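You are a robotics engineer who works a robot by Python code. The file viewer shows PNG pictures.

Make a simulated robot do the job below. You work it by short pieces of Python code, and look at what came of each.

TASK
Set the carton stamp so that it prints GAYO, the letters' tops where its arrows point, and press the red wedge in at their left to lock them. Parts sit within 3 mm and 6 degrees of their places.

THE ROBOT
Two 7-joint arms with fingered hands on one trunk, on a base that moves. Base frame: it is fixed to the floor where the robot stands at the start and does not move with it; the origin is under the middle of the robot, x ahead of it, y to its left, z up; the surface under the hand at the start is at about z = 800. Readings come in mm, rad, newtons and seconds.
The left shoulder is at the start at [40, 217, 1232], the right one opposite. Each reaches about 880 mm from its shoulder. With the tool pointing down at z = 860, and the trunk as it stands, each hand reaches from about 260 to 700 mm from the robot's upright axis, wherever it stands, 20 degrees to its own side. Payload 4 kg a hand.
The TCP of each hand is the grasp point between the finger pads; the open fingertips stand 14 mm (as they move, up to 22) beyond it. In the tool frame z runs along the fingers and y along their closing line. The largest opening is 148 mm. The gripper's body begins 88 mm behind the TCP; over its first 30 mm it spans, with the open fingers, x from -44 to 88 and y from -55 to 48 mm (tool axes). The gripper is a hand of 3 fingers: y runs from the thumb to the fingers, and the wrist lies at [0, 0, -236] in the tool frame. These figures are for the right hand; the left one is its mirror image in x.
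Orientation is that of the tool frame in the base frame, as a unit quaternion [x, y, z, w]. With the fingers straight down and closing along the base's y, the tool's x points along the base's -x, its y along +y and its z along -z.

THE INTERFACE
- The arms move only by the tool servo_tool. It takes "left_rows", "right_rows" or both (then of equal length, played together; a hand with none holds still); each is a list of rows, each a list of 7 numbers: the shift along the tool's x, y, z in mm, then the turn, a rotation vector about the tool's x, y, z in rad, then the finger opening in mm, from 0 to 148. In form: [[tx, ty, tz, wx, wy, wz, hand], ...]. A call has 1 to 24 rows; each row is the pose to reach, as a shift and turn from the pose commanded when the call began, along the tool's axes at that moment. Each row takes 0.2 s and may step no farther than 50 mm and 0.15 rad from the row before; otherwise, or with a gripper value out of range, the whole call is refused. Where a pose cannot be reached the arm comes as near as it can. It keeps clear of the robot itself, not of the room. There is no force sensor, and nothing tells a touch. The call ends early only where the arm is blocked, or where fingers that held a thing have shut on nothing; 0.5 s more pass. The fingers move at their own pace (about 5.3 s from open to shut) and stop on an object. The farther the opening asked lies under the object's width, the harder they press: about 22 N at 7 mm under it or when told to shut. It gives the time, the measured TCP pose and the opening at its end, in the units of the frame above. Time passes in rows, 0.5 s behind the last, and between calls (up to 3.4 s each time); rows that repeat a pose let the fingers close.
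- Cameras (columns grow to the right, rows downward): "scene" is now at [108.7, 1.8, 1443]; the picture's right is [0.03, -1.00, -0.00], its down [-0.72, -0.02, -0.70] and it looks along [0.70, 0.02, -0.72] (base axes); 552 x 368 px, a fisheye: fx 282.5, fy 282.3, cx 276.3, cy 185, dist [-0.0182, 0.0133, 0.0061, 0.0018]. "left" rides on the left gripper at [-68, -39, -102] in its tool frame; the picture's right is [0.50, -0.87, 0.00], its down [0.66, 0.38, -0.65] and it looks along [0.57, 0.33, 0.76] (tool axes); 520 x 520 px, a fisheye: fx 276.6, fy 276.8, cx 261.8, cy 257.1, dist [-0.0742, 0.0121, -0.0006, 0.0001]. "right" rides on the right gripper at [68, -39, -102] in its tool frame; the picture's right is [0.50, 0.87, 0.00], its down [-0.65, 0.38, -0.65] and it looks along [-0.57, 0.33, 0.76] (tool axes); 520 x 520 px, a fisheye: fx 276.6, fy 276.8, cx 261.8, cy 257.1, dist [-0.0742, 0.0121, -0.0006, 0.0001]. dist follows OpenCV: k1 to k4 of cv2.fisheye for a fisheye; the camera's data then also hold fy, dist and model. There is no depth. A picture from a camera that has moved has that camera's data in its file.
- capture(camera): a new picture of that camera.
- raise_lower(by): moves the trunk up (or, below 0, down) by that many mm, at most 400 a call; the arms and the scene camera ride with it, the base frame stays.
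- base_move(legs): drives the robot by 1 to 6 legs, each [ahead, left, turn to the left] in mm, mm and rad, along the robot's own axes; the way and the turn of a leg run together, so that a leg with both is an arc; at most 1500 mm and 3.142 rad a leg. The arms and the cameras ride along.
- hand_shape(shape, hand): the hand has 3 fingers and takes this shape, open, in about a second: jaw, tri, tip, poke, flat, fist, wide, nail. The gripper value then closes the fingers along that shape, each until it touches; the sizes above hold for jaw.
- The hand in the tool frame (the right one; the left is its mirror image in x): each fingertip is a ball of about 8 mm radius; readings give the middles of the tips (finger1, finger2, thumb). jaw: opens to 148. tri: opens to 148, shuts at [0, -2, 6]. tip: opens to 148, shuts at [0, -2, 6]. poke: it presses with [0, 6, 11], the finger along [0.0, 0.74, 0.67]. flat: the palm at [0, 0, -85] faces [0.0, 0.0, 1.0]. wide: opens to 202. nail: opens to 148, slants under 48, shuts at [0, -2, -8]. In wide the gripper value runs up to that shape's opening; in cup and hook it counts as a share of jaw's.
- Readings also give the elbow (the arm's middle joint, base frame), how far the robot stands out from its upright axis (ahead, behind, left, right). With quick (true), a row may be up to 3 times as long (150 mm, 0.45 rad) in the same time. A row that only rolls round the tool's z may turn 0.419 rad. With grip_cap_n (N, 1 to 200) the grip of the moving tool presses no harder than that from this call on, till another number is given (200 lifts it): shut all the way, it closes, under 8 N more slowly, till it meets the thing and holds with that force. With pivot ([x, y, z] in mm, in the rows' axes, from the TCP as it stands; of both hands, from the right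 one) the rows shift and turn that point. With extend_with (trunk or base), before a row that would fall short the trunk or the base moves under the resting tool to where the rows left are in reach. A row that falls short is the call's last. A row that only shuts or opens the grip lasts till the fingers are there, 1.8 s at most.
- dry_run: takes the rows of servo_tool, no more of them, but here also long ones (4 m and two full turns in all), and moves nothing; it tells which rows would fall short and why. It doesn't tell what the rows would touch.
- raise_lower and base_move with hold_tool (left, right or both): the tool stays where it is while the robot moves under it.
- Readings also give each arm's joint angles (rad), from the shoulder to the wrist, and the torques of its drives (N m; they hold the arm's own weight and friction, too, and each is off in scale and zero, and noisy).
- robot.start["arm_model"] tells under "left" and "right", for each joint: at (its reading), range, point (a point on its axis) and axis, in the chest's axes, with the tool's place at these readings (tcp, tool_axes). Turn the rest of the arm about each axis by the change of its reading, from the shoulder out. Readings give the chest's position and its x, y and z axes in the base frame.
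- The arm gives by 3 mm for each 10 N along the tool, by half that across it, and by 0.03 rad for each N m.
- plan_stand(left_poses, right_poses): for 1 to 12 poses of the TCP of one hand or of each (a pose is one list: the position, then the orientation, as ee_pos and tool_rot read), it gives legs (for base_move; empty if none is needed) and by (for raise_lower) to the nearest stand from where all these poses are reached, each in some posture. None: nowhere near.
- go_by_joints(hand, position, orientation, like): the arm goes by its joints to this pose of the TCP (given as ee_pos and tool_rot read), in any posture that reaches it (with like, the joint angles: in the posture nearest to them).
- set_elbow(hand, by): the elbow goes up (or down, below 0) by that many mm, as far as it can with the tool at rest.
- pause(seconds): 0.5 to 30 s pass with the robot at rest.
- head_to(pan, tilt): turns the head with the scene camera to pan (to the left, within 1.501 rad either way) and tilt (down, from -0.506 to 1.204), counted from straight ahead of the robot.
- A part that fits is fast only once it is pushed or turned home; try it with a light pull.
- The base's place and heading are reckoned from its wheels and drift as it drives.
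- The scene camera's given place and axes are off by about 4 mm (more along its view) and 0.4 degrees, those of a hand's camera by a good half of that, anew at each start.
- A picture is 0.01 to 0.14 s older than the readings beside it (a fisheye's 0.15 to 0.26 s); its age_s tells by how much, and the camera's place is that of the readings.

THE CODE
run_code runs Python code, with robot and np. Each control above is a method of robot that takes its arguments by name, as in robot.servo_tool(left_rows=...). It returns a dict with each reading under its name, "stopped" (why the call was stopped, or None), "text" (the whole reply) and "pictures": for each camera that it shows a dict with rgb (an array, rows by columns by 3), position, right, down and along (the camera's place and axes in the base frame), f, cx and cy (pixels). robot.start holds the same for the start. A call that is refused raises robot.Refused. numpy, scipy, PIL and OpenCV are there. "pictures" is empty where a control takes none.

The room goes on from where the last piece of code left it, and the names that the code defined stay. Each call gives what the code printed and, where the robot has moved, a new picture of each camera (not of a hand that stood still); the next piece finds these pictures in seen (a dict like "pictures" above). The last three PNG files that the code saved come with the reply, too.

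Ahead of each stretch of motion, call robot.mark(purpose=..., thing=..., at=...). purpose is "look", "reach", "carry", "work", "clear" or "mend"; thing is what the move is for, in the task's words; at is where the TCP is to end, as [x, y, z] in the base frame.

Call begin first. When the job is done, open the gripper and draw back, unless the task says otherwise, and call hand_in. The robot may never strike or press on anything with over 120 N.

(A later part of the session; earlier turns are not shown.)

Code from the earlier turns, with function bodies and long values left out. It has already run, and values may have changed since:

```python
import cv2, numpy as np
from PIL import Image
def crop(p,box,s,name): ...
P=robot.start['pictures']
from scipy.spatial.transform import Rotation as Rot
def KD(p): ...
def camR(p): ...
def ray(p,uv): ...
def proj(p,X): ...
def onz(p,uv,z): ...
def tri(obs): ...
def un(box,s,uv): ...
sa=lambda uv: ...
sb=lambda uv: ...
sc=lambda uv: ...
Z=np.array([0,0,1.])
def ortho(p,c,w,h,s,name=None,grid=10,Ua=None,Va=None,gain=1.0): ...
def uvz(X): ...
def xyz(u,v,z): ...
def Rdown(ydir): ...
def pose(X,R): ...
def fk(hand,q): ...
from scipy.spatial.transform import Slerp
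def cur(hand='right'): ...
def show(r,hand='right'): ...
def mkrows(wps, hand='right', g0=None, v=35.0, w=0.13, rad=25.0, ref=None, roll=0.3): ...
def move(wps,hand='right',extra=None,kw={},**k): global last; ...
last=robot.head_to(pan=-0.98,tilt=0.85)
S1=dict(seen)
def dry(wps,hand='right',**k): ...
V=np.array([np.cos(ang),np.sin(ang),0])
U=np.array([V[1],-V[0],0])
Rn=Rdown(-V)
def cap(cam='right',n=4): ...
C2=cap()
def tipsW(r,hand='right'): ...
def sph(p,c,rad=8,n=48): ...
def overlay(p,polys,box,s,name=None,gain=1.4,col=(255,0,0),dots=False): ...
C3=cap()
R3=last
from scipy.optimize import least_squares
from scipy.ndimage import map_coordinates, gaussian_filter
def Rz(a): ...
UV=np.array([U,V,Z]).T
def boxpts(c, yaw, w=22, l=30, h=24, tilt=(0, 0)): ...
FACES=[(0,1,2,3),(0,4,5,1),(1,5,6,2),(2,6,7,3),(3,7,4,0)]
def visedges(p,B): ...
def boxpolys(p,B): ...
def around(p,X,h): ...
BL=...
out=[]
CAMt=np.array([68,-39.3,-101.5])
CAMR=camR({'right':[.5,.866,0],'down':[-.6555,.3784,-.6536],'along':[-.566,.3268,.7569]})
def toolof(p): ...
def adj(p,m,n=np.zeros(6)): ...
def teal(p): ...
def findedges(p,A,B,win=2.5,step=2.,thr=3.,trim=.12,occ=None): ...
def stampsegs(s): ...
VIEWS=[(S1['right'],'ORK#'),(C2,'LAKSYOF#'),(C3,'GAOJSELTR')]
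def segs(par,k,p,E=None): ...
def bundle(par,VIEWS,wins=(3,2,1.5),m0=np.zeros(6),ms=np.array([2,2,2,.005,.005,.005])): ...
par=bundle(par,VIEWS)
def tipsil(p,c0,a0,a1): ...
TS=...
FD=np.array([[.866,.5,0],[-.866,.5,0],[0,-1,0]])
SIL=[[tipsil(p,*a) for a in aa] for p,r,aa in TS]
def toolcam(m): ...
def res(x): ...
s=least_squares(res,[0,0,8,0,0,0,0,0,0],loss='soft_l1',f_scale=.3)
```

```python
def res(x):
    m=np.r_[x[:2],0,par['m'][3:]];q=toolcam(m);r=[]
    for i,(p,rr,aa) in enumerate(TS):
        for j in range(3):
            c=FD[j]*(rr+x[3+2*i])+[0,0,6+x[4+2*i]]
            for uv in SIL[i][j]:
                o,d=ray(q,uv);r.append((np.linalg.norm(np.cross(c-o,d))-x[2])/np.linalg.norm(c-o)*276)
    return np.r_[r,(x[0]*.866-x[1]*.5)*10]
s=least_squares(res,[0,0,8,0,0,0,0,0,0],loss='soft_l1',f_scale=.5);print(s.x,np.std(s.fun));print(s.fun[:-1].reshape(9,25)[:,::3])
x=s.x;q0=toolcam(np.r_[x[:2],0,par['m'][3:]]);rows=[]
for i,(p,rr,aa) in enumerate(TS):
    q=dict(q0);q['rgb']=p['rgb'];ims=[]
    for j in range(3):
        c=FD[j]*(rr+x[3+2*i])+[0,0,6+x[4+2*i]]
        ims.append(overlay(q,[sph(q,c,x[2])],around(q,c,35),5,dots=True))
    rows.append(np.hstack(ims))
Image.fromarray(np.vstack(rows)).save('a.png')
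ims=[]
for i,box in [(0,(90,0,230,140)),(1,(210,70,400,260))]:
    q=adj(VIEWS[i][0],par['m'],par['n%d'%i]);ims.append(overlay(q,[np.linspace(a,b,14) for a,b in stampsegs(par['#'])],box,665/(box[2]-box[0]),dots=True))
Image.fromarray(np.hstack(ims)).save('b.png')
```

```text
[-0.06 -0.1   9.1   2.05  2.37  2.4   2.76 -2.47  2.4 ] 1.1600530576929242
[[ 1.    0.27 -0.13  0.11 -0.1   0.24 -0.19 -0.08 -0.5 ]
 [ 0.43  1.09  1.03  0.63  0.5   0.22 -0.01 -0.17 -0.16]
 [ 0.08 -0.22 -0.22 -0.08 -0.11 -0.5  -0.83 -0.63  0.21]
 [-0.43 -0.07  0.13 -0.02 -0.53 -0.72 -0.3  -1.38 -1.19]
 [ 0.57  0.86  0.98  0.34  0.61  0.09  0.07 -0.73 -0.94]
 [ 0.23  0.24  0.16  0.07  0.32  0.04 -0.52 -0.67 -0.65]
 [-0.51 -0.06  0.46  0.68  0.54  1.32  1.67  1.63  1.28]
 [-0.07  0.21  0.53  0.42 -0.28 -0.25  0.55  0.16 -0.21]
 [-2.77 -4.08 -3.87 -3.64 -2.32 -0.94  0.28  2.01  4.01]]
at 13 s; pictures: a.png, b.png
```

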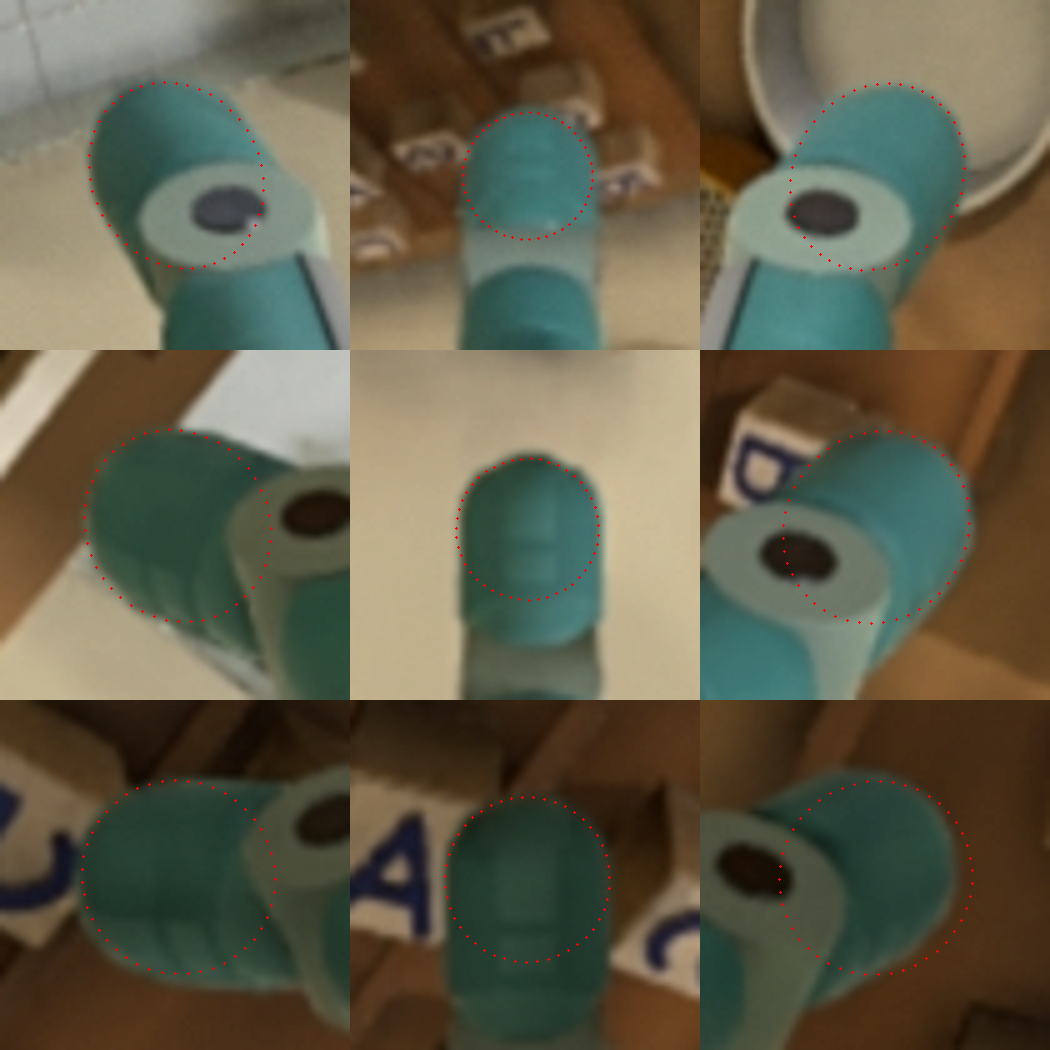

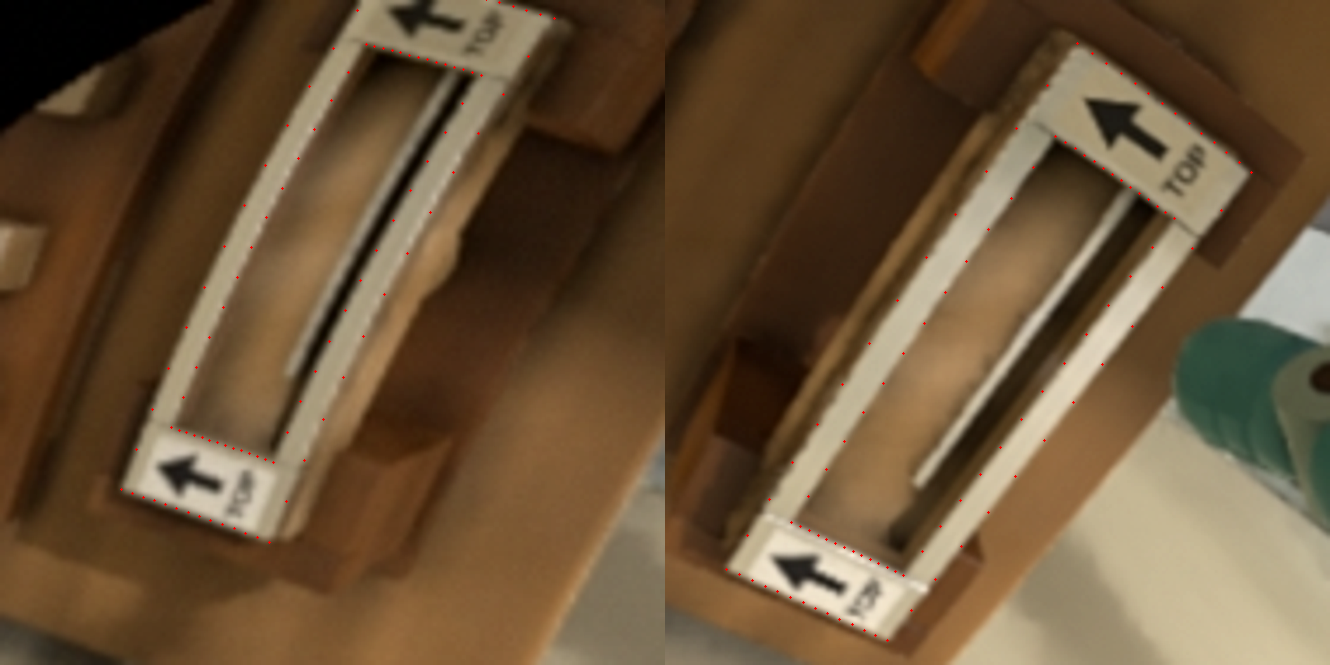

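```python
q3=adj(C3,par['m'],par['n2'])
top=[(225,148),(330,240),(275,355),(172,265)];bot=[(132,75),(80,188)]
for z in (814,818,822):
    T=np.array([uvz(onz(q3,un((475,145),8,a),z)) for a in top]);print(z,T[:,:2].round(1).tolist(),np.linalg.norm(T-np.roll(T,1,0),axis=1))
for z in (796,800): print(z,[uvz(onz(q3,un((475,145),8,a),z)) for a in bot])
for p,o,pts in [(P['right'],(220,215),[(574-360,150),(624-360,200),(528-360,280),(474-360,232)]),(P['left'],(365,0),[(853-720,60),(937-720,64),(972-720,203),(886-720,203)])]:
    T=np.array([uvz(onz(p,un(o,8,a),818)) for a in pts]);print(T[:,:2].round(1).tolist(),np.linalg.norm(T-np.roll(T,1,0),axis=1))
def RY(a): return Rz(a)@Rn
for a in (120,179):
    rows=mkrows([(xyz(-400,728,900),RY(0),30),(xyz(-382,465,945),RY(a),30),(xyz(-382,465,903),RY(a),30)],w=.3);print(robot.dry_run(right_rows=rows)['text'])
crop(seen['scene'],(265,95,345,175),10,'a.png')
```

```text
814 [[-256.1, 574.9], [-246.4, 546.5], [-263.5, 541.6], [-271.9, 570.1]] [16.59 29.93 17.79 29.71]
818 [[-257.9, 579.8], [-248.5, 552.1], [-265.2, 547.3], [-273.4, 575.1]] [16.18 29.21 17.36 28.99]
822 [[-259.8, 584.7], [-250.6, 557.7], [-266.9, 552.9], [-274.9, 580.1]] [15.78 28.48 16.93 28.27]
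796 [array([-255.77,  575.78,  796.  ]), array([-272.06,  571.28,  796.  ])]
800 [array([-257.46,  580.16,  800.  ]), array([-273.39,  575.76,  800.  ])]
[[-254.8, 546.0], [-270.8, 542.3], [-281.5, 570.6], [-265.0, 575.0]] [30.67 16.38 30.23 17.09]
[[-288.6, 571.2], [-272.5, 578.0], [-262.7, 548.9], [-279.5, 541.2]] [31.36 17.57 30.75 18.38]
every row is in reach
right fingertips at the last pose, as now bent (base frame): [[623.0, 24.0, 897.0], [571.0, 29.0, 897.0], [601.0, 72.0, 897.0]]
every row is in reach
right fingertips at the last pose, as now bent (base frame): [[626.0, 54.0, 897.0], [595.0, 12.0, 897.0], [574.0, 60.0, 897.0]]
at 13 s; pictures: scene, a.png
```

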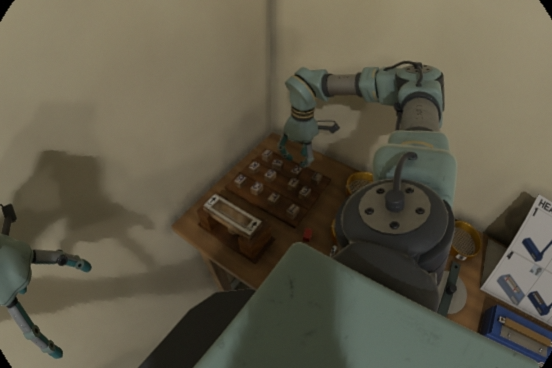

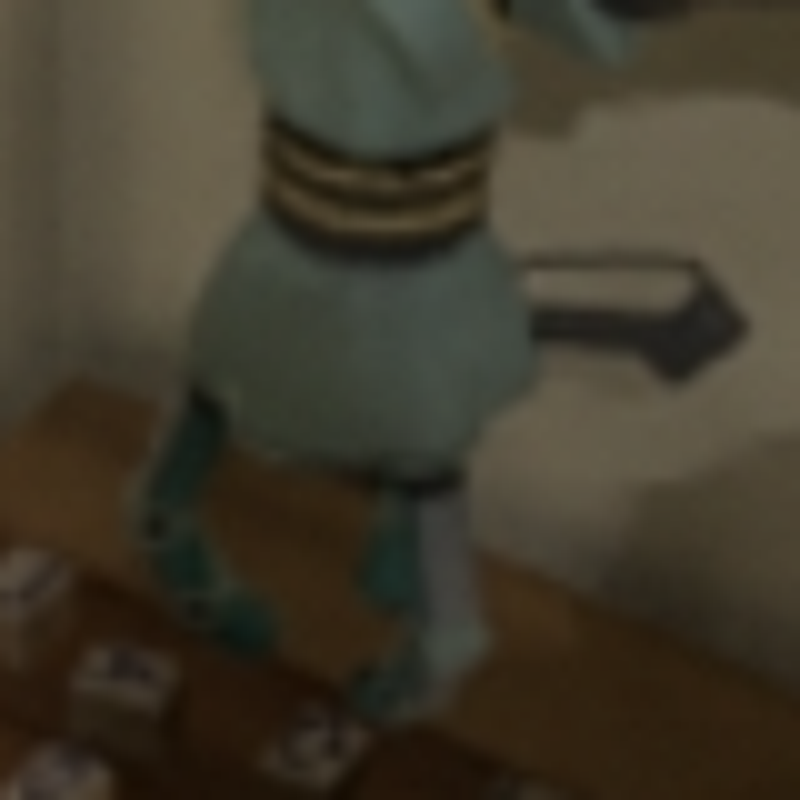

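```python
MM=par['m'].copy()
ref=toolof(adj(C3,np.zeros(6),par['n2']));print(uvz(ref[0]))
g=par['G'];tgt=xyz(g[0],g[1]+.5,832)
robot.mark(purpose='reach',thing='letter G',at=tgt.tolist())
r=move([(tgt+22*Z,RY(g[2]),46),(tgt,RY(g[2]),46)],ref=ref,v=14,rad=8)
C4=cap()
def locate(p,ks,wins=(5,3,2,1.5),occ=None,n0=None,pr=[1,1,1,.002,.002,.002]):
    n=np.zeros(6) if n0 is None else n0
    for win in wins:
        q=adj(p,MM,n);O=[]
        for k in ks:
            for A,B in segs(par,k,q)[0]: O+=[(A+t*(B-A),e,nn,w) for t,e,nn,w in findedges(q,A,B,win,occ=occ)]
        X,e,nn,w=[np.array(a) for a in zip(*O)]
        def res(n):
            a=((proj(adj(p,MM,n),X)-e)*nn).sum(1)/.35;return np.r_[w*np.sign(a)*np.sqrt(np.log1p(a*a))*.6,n/pr]
        s=least_squares(res,n,x_scale='jac');n=s.x
    ref=toolof(adj(p,np.zeros(6),n));x=uvz(ref[1][:,0])
    print('locate n',n[:3],np.degrees(n[3:]),'pts',len(X),'cost %.1f'%s.cost,'TCP',uvz(ref[0]),'yaw %.2f'%np.degrees(np.arctan2(x[1],x[0])),'tilt',np.degrees(uvz(ref[1][:,2])[:2]))
    return adj(p,MM,n),ref
q,ref=locate(C4,'GJEOT')
overlay(q,boxpolys(q,boxpts([g[0],g[1],830],g[2],h=22)),(150,130,390,340),4.5,'a.png',dots=True,gain=1.8)
```

```text
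[-401.08  737.21  877.54]
t 14.5 stop None uvz [-399.97  725.78  831.7 ] yaw -0.85 tilt [0.15 0.05] gap 46.1 tips [[26.8, 15.3, 6.2], [-27.5, 14.6, 5.8], [0.1, -31.1, 6.0]]
   q [1.129, 1.468, -1.614, 1.525, -1.955, 1.278, 1.297] tq [7.18, 6.34, 4.72, -0.94, 0.1, -0.07, 0.18] elbow [-151.8   709.05 1203.  ] chest [141.2, -34.3, 1229.7]
locate n [0.46 0.73 2.4 ] [-0.03 -0.25  0.02] pts 456 cost 45.8 TCP [-399.9   727.63  834.4 ] yaw -0.95 tilt [0.08 0.3 ]
at 14 s; pictures: scene, right, a.png
```

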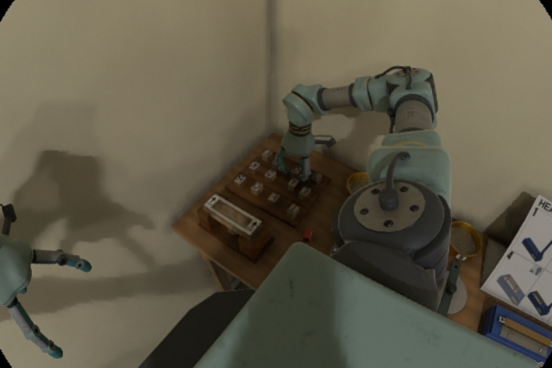

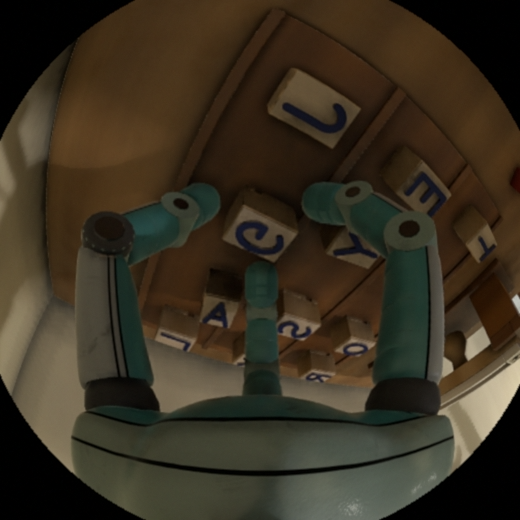

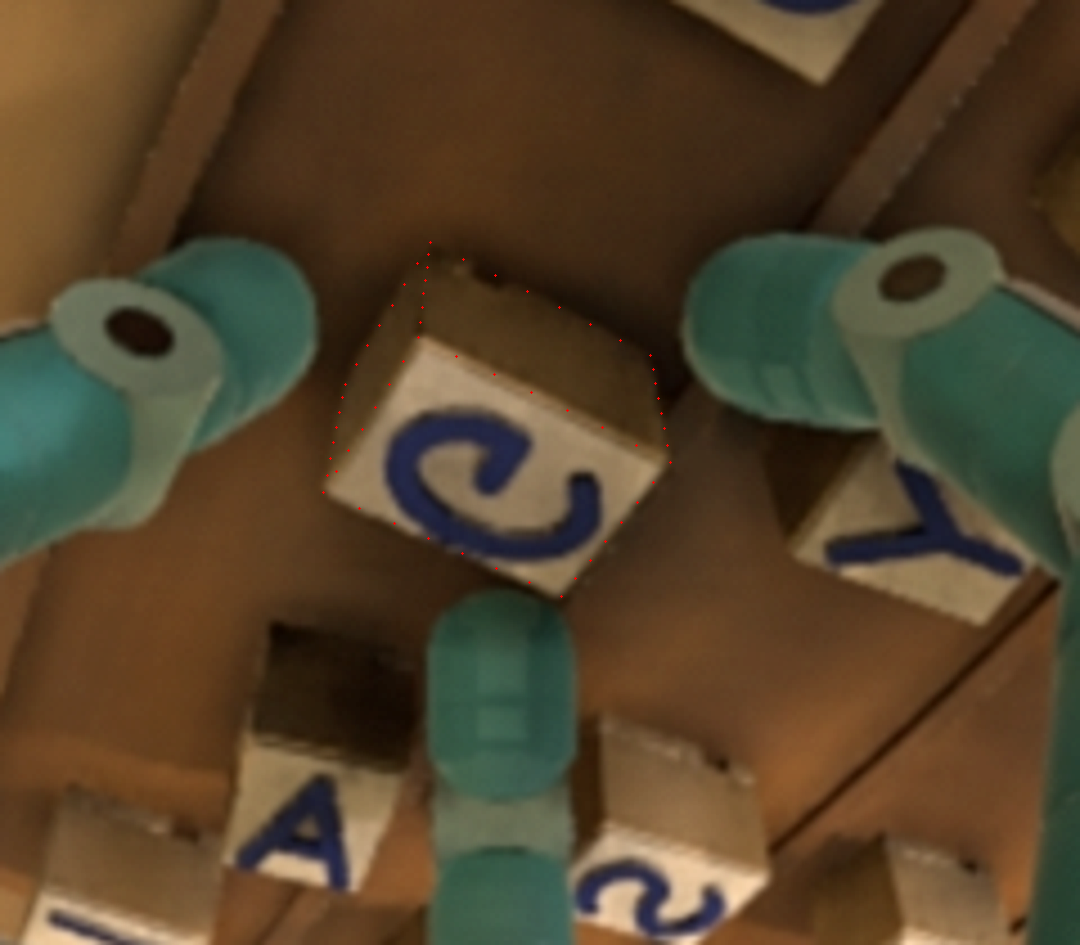

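```python
C4b=cap();print(uvz(C4['position']),uvz(seen['right']['position']),uvz(C4b['position']),C4['age_s'],np.abs(C4b['rgb'].astype(float)-C4['rgb']).mean())
q,ref=locate(C4b,'GJEOT')
VIEWS.append((C4b,'GAJELSOT'));par['n3']=np.array([.4,.7,2.4,0,-.004,0])
par=bundle(par,VIEWS,wins=(2,1.5))
for k in par: print(k,par[k] if k[0] not in 'mn' else (par[k][:3],np.degrees(par[k][3:])))
```

```text
[-330.54  765.31  933.8 ] [-330.54  765.31  933.8 ] [-330.54  765.31  933.8 ] 0.171 0.8142788461538462
locate n [0.44 0.74 2.42] [-0.03 -0.25  0.02] pts 458 cost 45.5 TCP [-399.9   727.63  834.42] yaw -0.95 tilt [0.08 0.31]
cost 161.53870308660095 2626
m (array([-0.03,  0.05, -0.03]), array([-0.34, -0.09, -0.04]))
dim [828.91  22.09  29.7   22.39]
# [-425.48  464.13  887.25   -0.04  108.98   31.22  148.53   46.23]
G [-399.85  728.13   -1.24]
A [-464.98  722.32  -79.06]
Y [-380.96  680.53    7.15]
O [-459.3   607.25    2.06]
S [-456.42  670.07    1.4 ]
J [-335.67  743.93    1.19]
E [-335.36  669.86   -2.18]
T [-329.62  596.21   -4.08]
L [-516.71  738.59    1.09]
F [-395.66  602.05    0.79]
K [-516.64  669.98   -1.09]
R [-516.19  601.95    2.85]
n0 (array([-0.32,  0.06,  0.04]), array([ 0.05, -0.02,  0.08]))
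n1 (array([ 0.22,  0.25, -0.72]), array([ 0.04,  0.09, -0.07]))
n2 (array([-0.42, -0.48, -0.52]), array([-0.05,  0.08,  0.  ]))
n3 (array([0.52, 0.17, 1.2 ]), array([ 0.  , -0.12, -0.  ]))
at 14 s; pictures: none, as the robot has not moved
```

```python
MM=par['m'].copy()
def rel(steps,R=None,**kw):
    # steps: list of (du,dv,dz,dyaw_deg,gap), cumulative
    global last
    R=cur()[1] if R is None else R
    rows=[list(map(float,np.r_[R.T@xyz(*s[:3]),R.T@Z*np.radians(s[3]),s[4]])) for s in steps]
    last=robot.servo_tool(right_rows=rows,**kw);show(last);return last
r=rel([(0,.5,-2,0,41),(0,.5,-2,0,20),(0,.5,-2,0,20)],grip_cap_n=12)
C5=cap()
q,ref=locate(C5,'JEOT')
def fitblock(q,x0,wins=(4,2.5,1.5),dim=None,pr=(20,20,20,20,6,6),occ=None,verbose=True):
    dim=par['dim'][1:] if dim is None else dim;x=np.array(x0,float);x0=x.copy()
    bp=lambda x:boxpts(x[:3],x[3],*dim,tilt=x[4:])
    for win in wins:
        B=bp(x);O=[(i,j)+e for i,j in visedges(q,B) for e in findedges(q,B[i],B[j],win,step=1.5,occ=occ)]
        i,j,t,e,nn,w=[np.array(a) for a in zip(*O)]
        def res(x):
            B=bp(x);a=((proj(q,B[i]+t[:,None]*(B[j]-B[i]))-e)*nn).sum(1)/.35;return np.r_[w*np.sign(a)*np.sqrt(np.log1p(a*a))*.6,(x-x0)/pr]
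        s=least_squares(res,x,x_scale='jac');x=s.x
    if verbose: print('block',x,'pts',len(t),'cost %.1f'%s.cost,'bottom',uvz(bp(x)[4:].mean(0)))
    return x,bp(x)
g=par['G'];xb,B=fitblock(q,[g[0],g[1],par['dim'][0],g[2],0,0])
overlay(q,boxpolys(q,B),(170,150,370,330),5.5,'a.png',dots=True,gain=1.8)
print(r['text'])
```

```text
t 16.6 stop None uvz [-399.68  727.95  831.  ] yaw -0.85 tilt [0.15 0.05] gap 28.4 tips [[16.7, 7.1, 3.7], [-14.7, 6.5, 2.5], [0.5, -14.7, 1.6]]
   q [1.124, 1.468, -1.614, 1.52, -1.951, 1.271, 1.295] tq [7.44, 6.96, 4.47, -0.4, 0.14, 0.01, 0.09] elbow [-146.6   707.59 1199.8 ] chest [141.1, -34.3, 1229.7]
locate n [-0.86 -0.23 -1.26] [-0.05 -0.11  0.16] pts 309 cost 17.4 TCP [-399.05  729.    829.58] yaw -0.90 tilt [0.11 0.19]
block [-397.68  728.65  830.97   -4.66    1.15    4.62] pts 52 cost 6.0 bottom [-399.49  729.1   808.66]
time_s: 16.6
left_ee_pos: [308.1, 322.6, 1092.9]
left_tool_rot: [-0.46, 0.888, 0.001, -0.002]
left_finger_gap: 147.7
left_shape: jaw
left_fingertips: [[-71.1, 41.3, 5.8], [70.7, 41.1, 6.6], [-0.3, -82.7, 5.7]]
left_joint angles: [1.723, 0.443, -1.415, 2.059, -2.061, 2.098, -0.644]
left_joint torques: [14.34, 0.37, 8.31, -0.77, -0.06, -0.18, 0.1]
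left_elbow: [72.6, 470.3, 1286.0]
right_ee_pos: [824.9, -95.9, 831.0]
right_tool_rot: [-0.452, 0.892, -0.001, -0.001]
right_finger_gap: 28.4
right_shape: jaw
right_fingertips: [[16.7, 7.1, 3.7], [-14.7, 6.5, 2.5], [0.5, -14.7, 1.6]]
right_joint angles: [1.124, 1.468, -1.614, 1.52, -1.951, 1.271, 1.295]
right_joint torques: [7.44, 6.96, 4.47, -0.4, 0.14, 0.01, 0.09]
right_elbow: [661.7, -290.4, 1199.8]
right joints allow a turn about the tool's z of: [1.571, -4.189]
trunk travel left (down, up): [-402.0, 104.0]
robot x, y, heading: [138.5, -37.2, 0.954]
stands out: [487.0, 276.0, 407.0, 658.0]
chest position: [141.1, -34.3, 1229.7]
chest axes: [[0.5791, 0.8153, -0.0037], [-0.8153, 0.5791, 0.002], [0.0037, 0.0018, 1.0]]
head pan, tilt: [-0.981, 0.848]
at 17 s; pictures: scene, right, a.png
```

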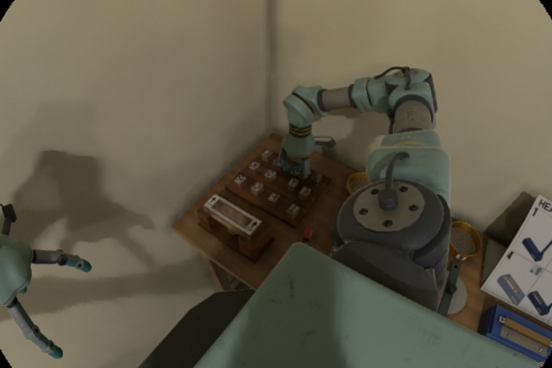

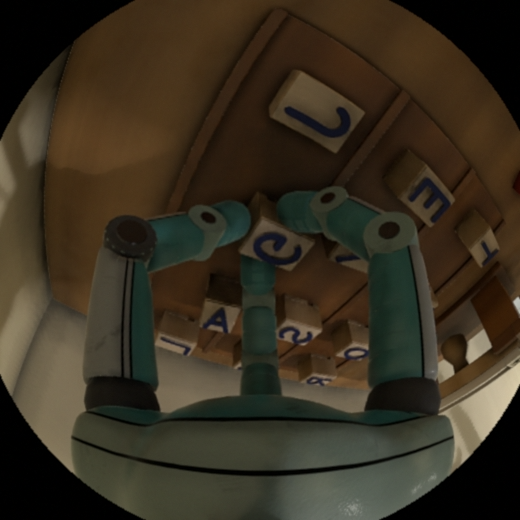

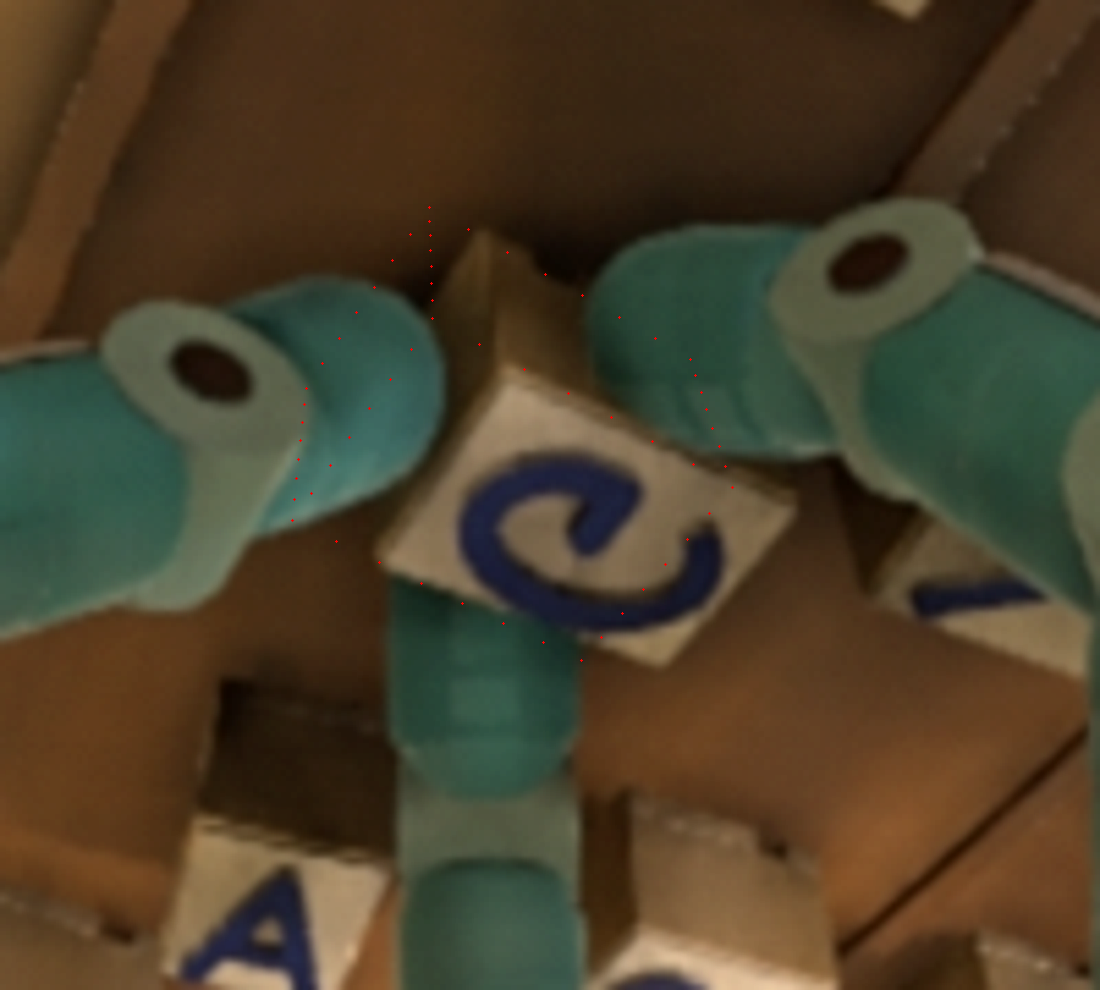

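```python
def pnp(q,box,s,pts,x0,dim=None):
    dim=par['dim'][1:] if dim is None else dim
    idx=list(pts);uv=np.array([un(box,s,pts[i]) for i in idx])
    f=lambda x:np.r_[(proj(q,boxpts(x[:3],x[3],*dim,tilt=x[4:])[idx])-uv).ravel(),x[4:]*.02]
    s=least_squares(f,np.array(x0,float));print('pnp',s.x,s.cost);return s.x
x=pnp(q,(170,150),5.5,{2:(505,372),1:(797,512),0:(662,667),3:(378,553),6:(482,228)},xb)
xb,B=fitblock(q,x,wins=(2,1.5))
overlay(q,boxpolys(q,B)+[sph(q,ref[0]+ref[1]@np.array(t)) for t in last['right_fingertips']],(170,150,370,330),5.5,'a.png',dots=True,gain=1.8)
```

```text
pnp [-398.05  721.04  829.83   -1.24    4.41   -0.75] 2.500882126766356
block [-398.64  720.47  829.86   -0.64    5.72   -0.96] pts 124 cost 9.2 bottom [-398.27  722.7   807.59]
at 17 s; pictures: a.png
```

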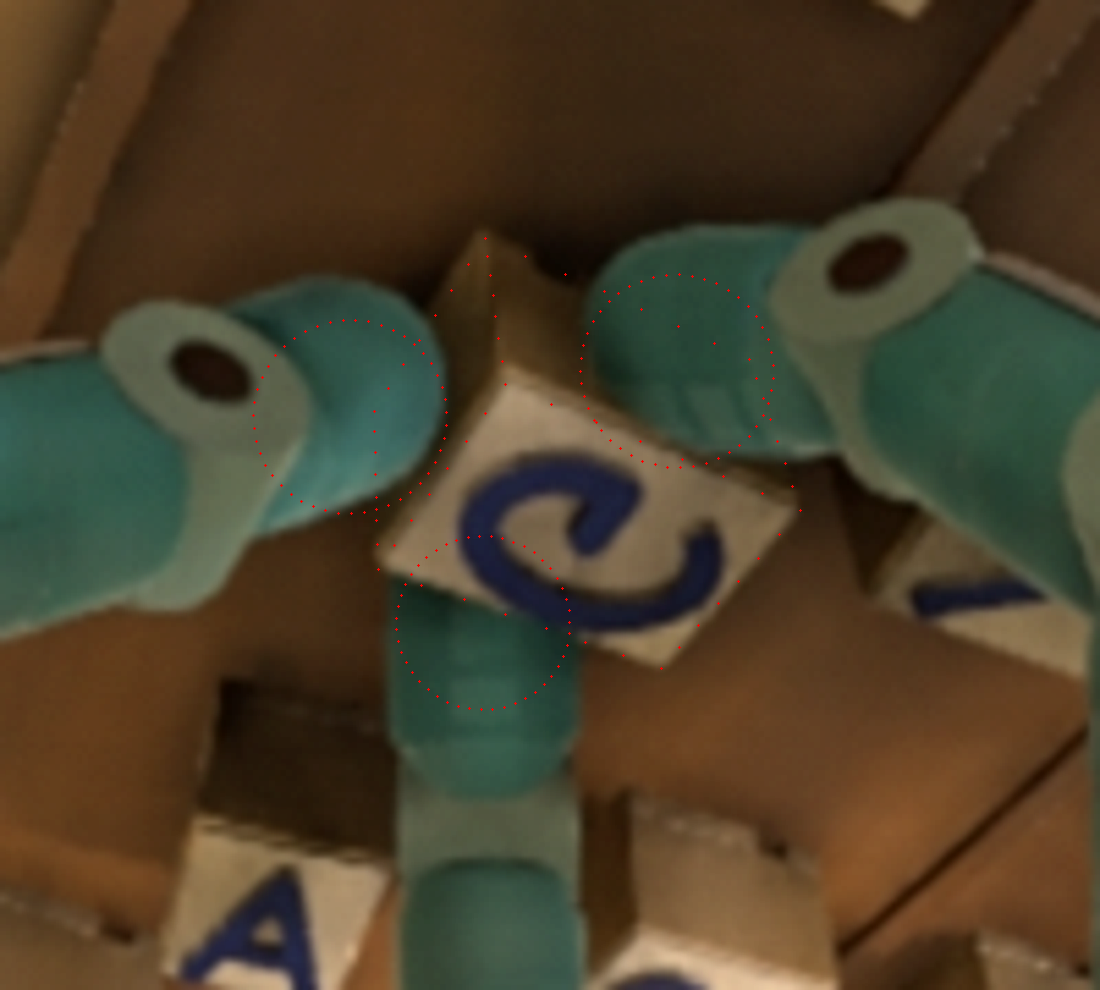

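```python
robot.mark(purpose='carry',thing='letter G',at=xyz(-383,456,900).tolist())
def inhand(x,ref):
    Rb=UV@Rot.from_rotvec(np.radians([x[4],x[5],0])).as_matrix()@Rz(x[3]);return ref[1].T@(UV@x[:3]-ref[0]),ref[1].T@Rb
def fromhand(h,ref):
    c=uvz(ref[0]+ref[1]@h[0]);Rb=UV.T@ref[1]@h[1];ax=np.cross(Z,Rb[:,2]);ax=ax*np.arcsin(np.linalg.norm(ax))/max(1e-9,np.linalg.norm(ax));Ry=Rot.from_rotvec(-ax).as_matrix()@Rb
    return np.r_[c,np.degrees(np.arctan2(Ry[1,0],Ry[0,0])),np.degrees(ax[:2])]
H=inhand(xb,ref);print(H[0])
r=rel([(0,0,3,0,20),(0,0,8,0,20)])
C6=cap();q,ref=locate(C6,'JEOT')
xb,B=fitblock(q,fromhand(H,ref));H=inhand(xb,ref);print(H[0])
overlay(q,boxpolys(q,B),(170,150,370,330),5.5,'a.png',dots=True,gain=1.8)
```

```text
[ 0.54  8.52 -0.31]
t 17.7 stop None uvz [-400.12  727.02  838.9 ] yaw -0.85 tilt [0.15 0.05] gap 29.3 tips [[17.6, 8.4, 4.5], [-16.2, 7.2, 3.5], [0.5, -14.7, 1.6]]
   q [1.138, 1.477, -1.606, 1.534, -1.962, 1.297, 1.29] tq [7.35, 6.78, 4.86, -0.45, -0.02, -0.01, 0.09] elbow [-146.51  709.37 1202.2 ] chest [141.1, -34.3, 1229.7]
locate n [ 0.45 -0.11 -2.51] [-0.16 -0.17 -0.01] pts 297 cost 19.8 TCP [-399.39  728.34  837.24] yaw -0.96 tilt [0.05 0.13]
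block [-400.28  719.1   837.1    -2.02    4.59    1.23] pts 124 cost 7.0 bottom [-400.76  720.89  814.79]
[-0.73  9.25  0.12]
at 18 s; pictures: scene, right, a.png
```

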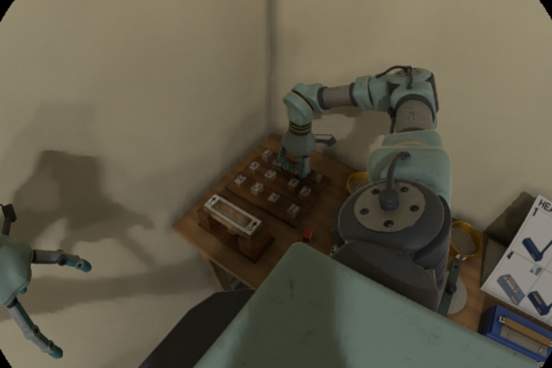

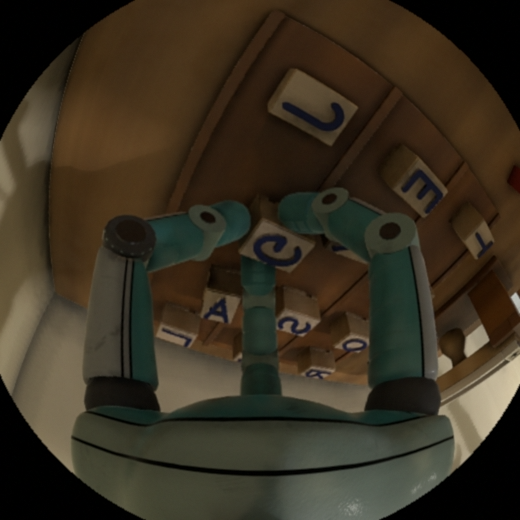

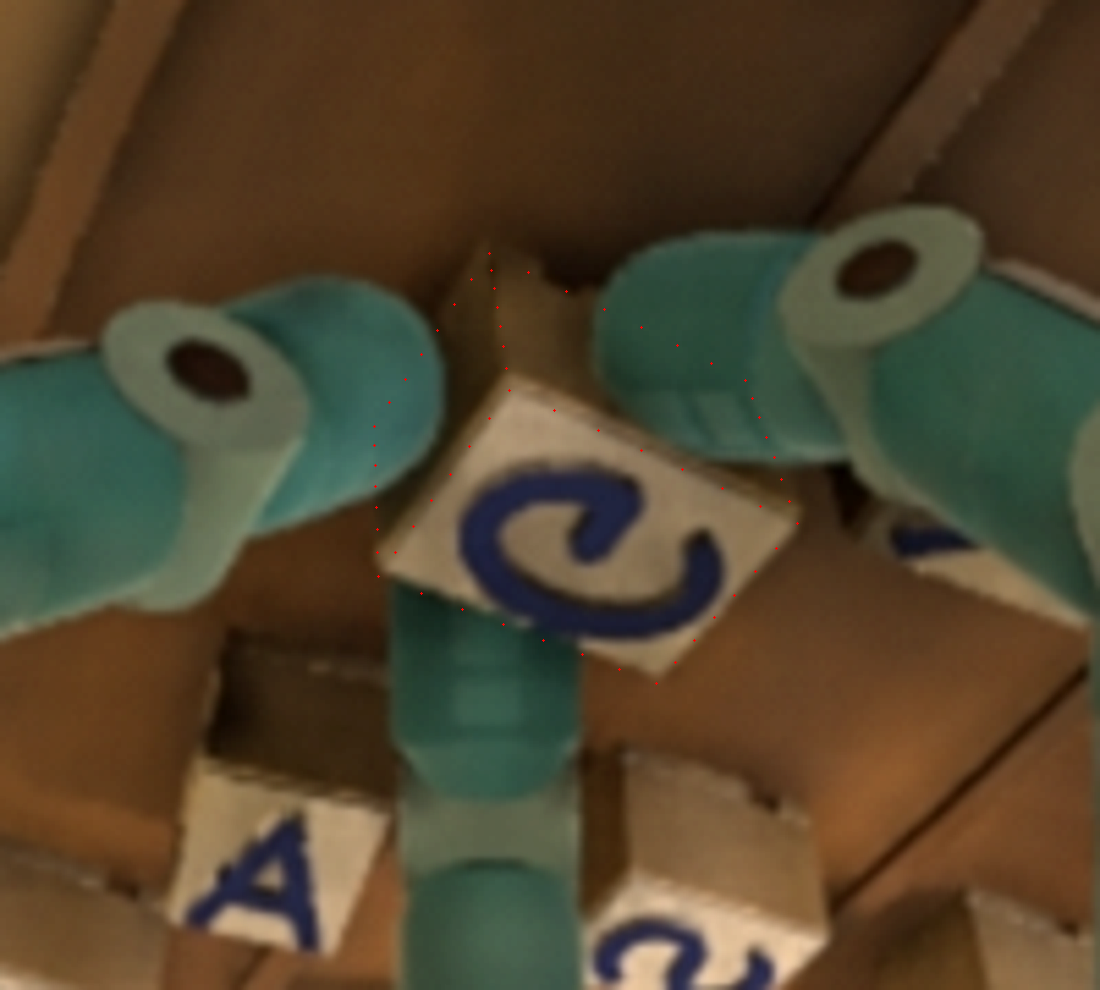

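```python
x=pnp(q,(170,150),5.5,{2:(510,374),1:(800,520),0:(658,680),3:(380,567),6:(488,240)},xb)
x[4]=4.8;H=inhand(x,ref);print(H[0])
def handfor(H,c,yaw,tilt=(0,0)):
    Rb=UV@Rot.from_rotvec(np.radians([tilt[0],tilt[1],0])).as_matrix()@Rz(yaw);R=Rb@H[1].T;return UV@np.array(c,float)-R@H[0],R
def mkrows(wps,hand='right',g0=None,v=35.,w=0.13,rad=25.,ref=None,ease=(.35,.7)):
    X0,R0=cur(hand) if ref is None else ref
    g0=wps[0][2] if g0 is None else g0
    K=[np.r_[np.zeros(3),0,g0]]+[np.r_[R0.T@(np.array(X)-X0),i+1,g] for i,(X,R,g) in enumerate(wps)]
    sl=Slerp(np.arange(len(K)),Rot.from_matrix([np.eye(3)]+[R0.T@R for X,R,g in wps]))
    K=np.array(K); pts=[K[0]]
    for i in range(1,len(K)-1):
        la=np.linalg.norm((K[i]-K[i-1])[:3]);lb=np.linalg.norm((K[i+1]-K[i])[:3])
        a=K[i]+(K[i-1]-K[i])*min(.45,rad/max(la,1e-6)); b=K[i]+(K[i+1]-K[i])*min(.45,rad/max(lb,1e-6))
        for t in np.linspace(0,1,9): pts.append((1-t)**2*a+2*t*(1-t)*K[i]+t*t*b)
    pts.append(K[-1]);pts=np.array(pts);pts[:,3]=np.clip(pts[:,3],0,len(K)-1);d=np.diff(pts,axis=0);Rs=sl(pts[:,3])
    c=np.maximum(np.linalg.norm(d[:,:3],axis=1)/v,(Rs[:-1].inv()*Rs[1:]).magnitude()/w)+1e-9
    s=np.r_[0,np.cumsum(c)];L=s[-1]
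    n=max(2,int(np.ceil(L+2*(len(ease)-sum(ease)))));st=np.ones(n)
    for i,e in enumerate(ease): st[i]=min(st[i],e);st[-1-i]=min(st[-1-i],e)
    ts=np.cumsum(st)/st.sum()*L;A=np.array([np.interp(ts,s,pts[:,j]) for j in range(5)]).T
    return np.c_[A[:,:3],sl(np.clip(A[:,3],0,len(K)-1)).as_rotvec(),A[:,4]].tolist()
st=par['#'];uR=st[0]+st[4]/2
Xt,Rt=handfor(H,[uR-13.5,st[1],st[2]+22+10],180)
print(uvz(Xt))
r=move([(ref[0]+32*Z,RY(2),20),(xyz(-394,640,935),RY(60),20)],ref=ref,v=25,w=.14,rad=15,ease=(.5,))
r=move([(xyz(-387,510,945),RY(150),20),(Xt+14*Z,Rt,20),(Xt,Rt,20)],v=25,w=.14,rad=15)
C7=cap();q=adj(C7,MM);ref=toolof(C7)
overlay(q,[np.linspace(a,b,14) for a,b in stampsegs(par['#'])],(130,100,400,370),4,'a.png',dots=True,gain=1.6)
```

```text
pnp [-398.68  719.98  838.22   -2.42    4.03    1.84] 0.8392384011800017
[ 0.86  8.34 -1.  ]
[-383.47  455.92  917.55]
t 20.2 stop None uvz [-393.8   638.89  936.  ] yaw 59.90 tilt [0.1  0.23] gap 28.1 tips [[17.2, 6.9, 3.6], [-16.3, 6.1, 3.8], [-0.7, -14.0, 1.6]]
   q [1.267, 1.548, -1.452, 1.939, -2.157, 1.681, 0.415] tq [7.54, 4.9, 5.84, 0.31, 0.03, 0.02, -0.02] elbow [-125.68  714.24 1226.5 ] chest [140.8, -34.2, 1229.7]
t 22.9 stop stopped in row 12 (right hand): the held thing left the tool; the commanded pose is now the measured one uvz [-386.48  516.38  943.9 ] yaw 145.32 tilt [ 0.08 -0.4 ] gap 20.7 tips [[15.4, 8.5, 6.7], [-15.4, 9.6, 6.2], [-0.3, -17.2, 5.3]]
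   q [1.285, 1.4, -1.431, 2.248, -2.257, 1.792, -0.674] tq [8.79, 2.25, 5.16, 0.51, 0.14, 0.01, 0.05] elbow [-178.91  705.24 1208.6 ] chest [141.6, -35.4, 1231.2]
at 23 s; pictures: scene, right, a.png
```

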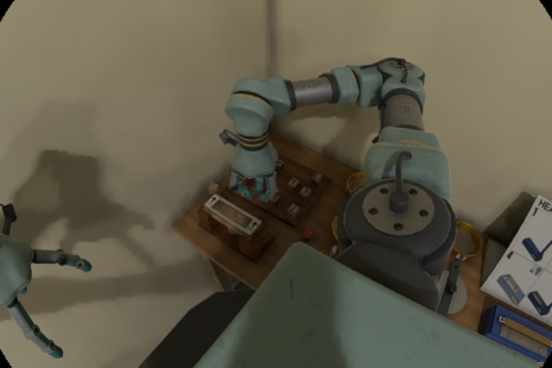

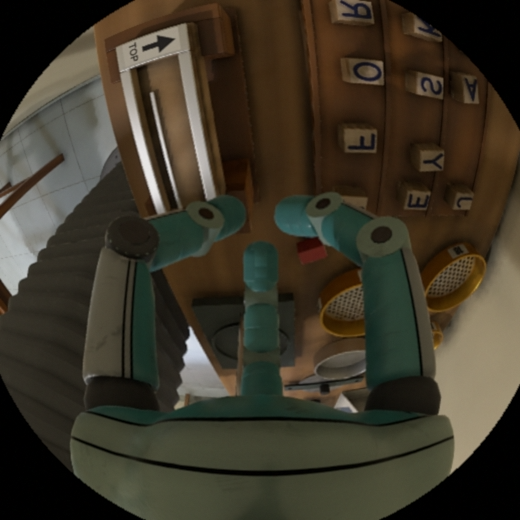

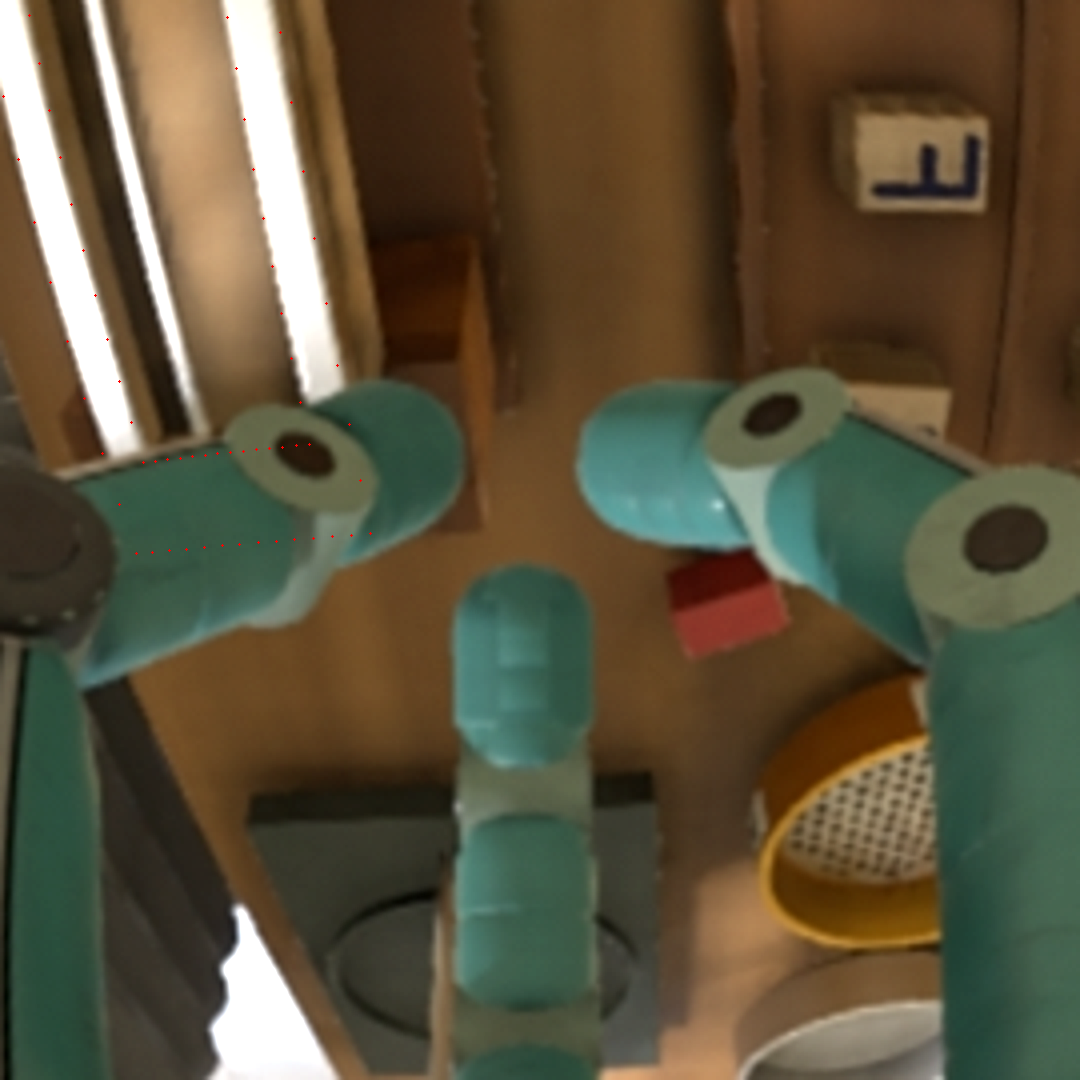

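```python
S7=cap('scene',8);C7=cap()
crop({'rgb':np.clip(S7['rgb']*1.7,0,255).astype(np.uint8)},(170,150,280,250),10,'a.png')
crop({'rgb':np.clip(C7['rgb']*1.5,0,255).astype(np.uint8)},(100,0,520,300),2.7,'b.png')
print(uvz(onz(S7,(213,188),808)))
ortho(C2,xyz(-480,560,797),280,400,2.6,'c.png',20,gain=1.7)
```

```text
[-573.99  543.77  808.  ]
at 23 s; pictures: a.png, b.png, c.png
```

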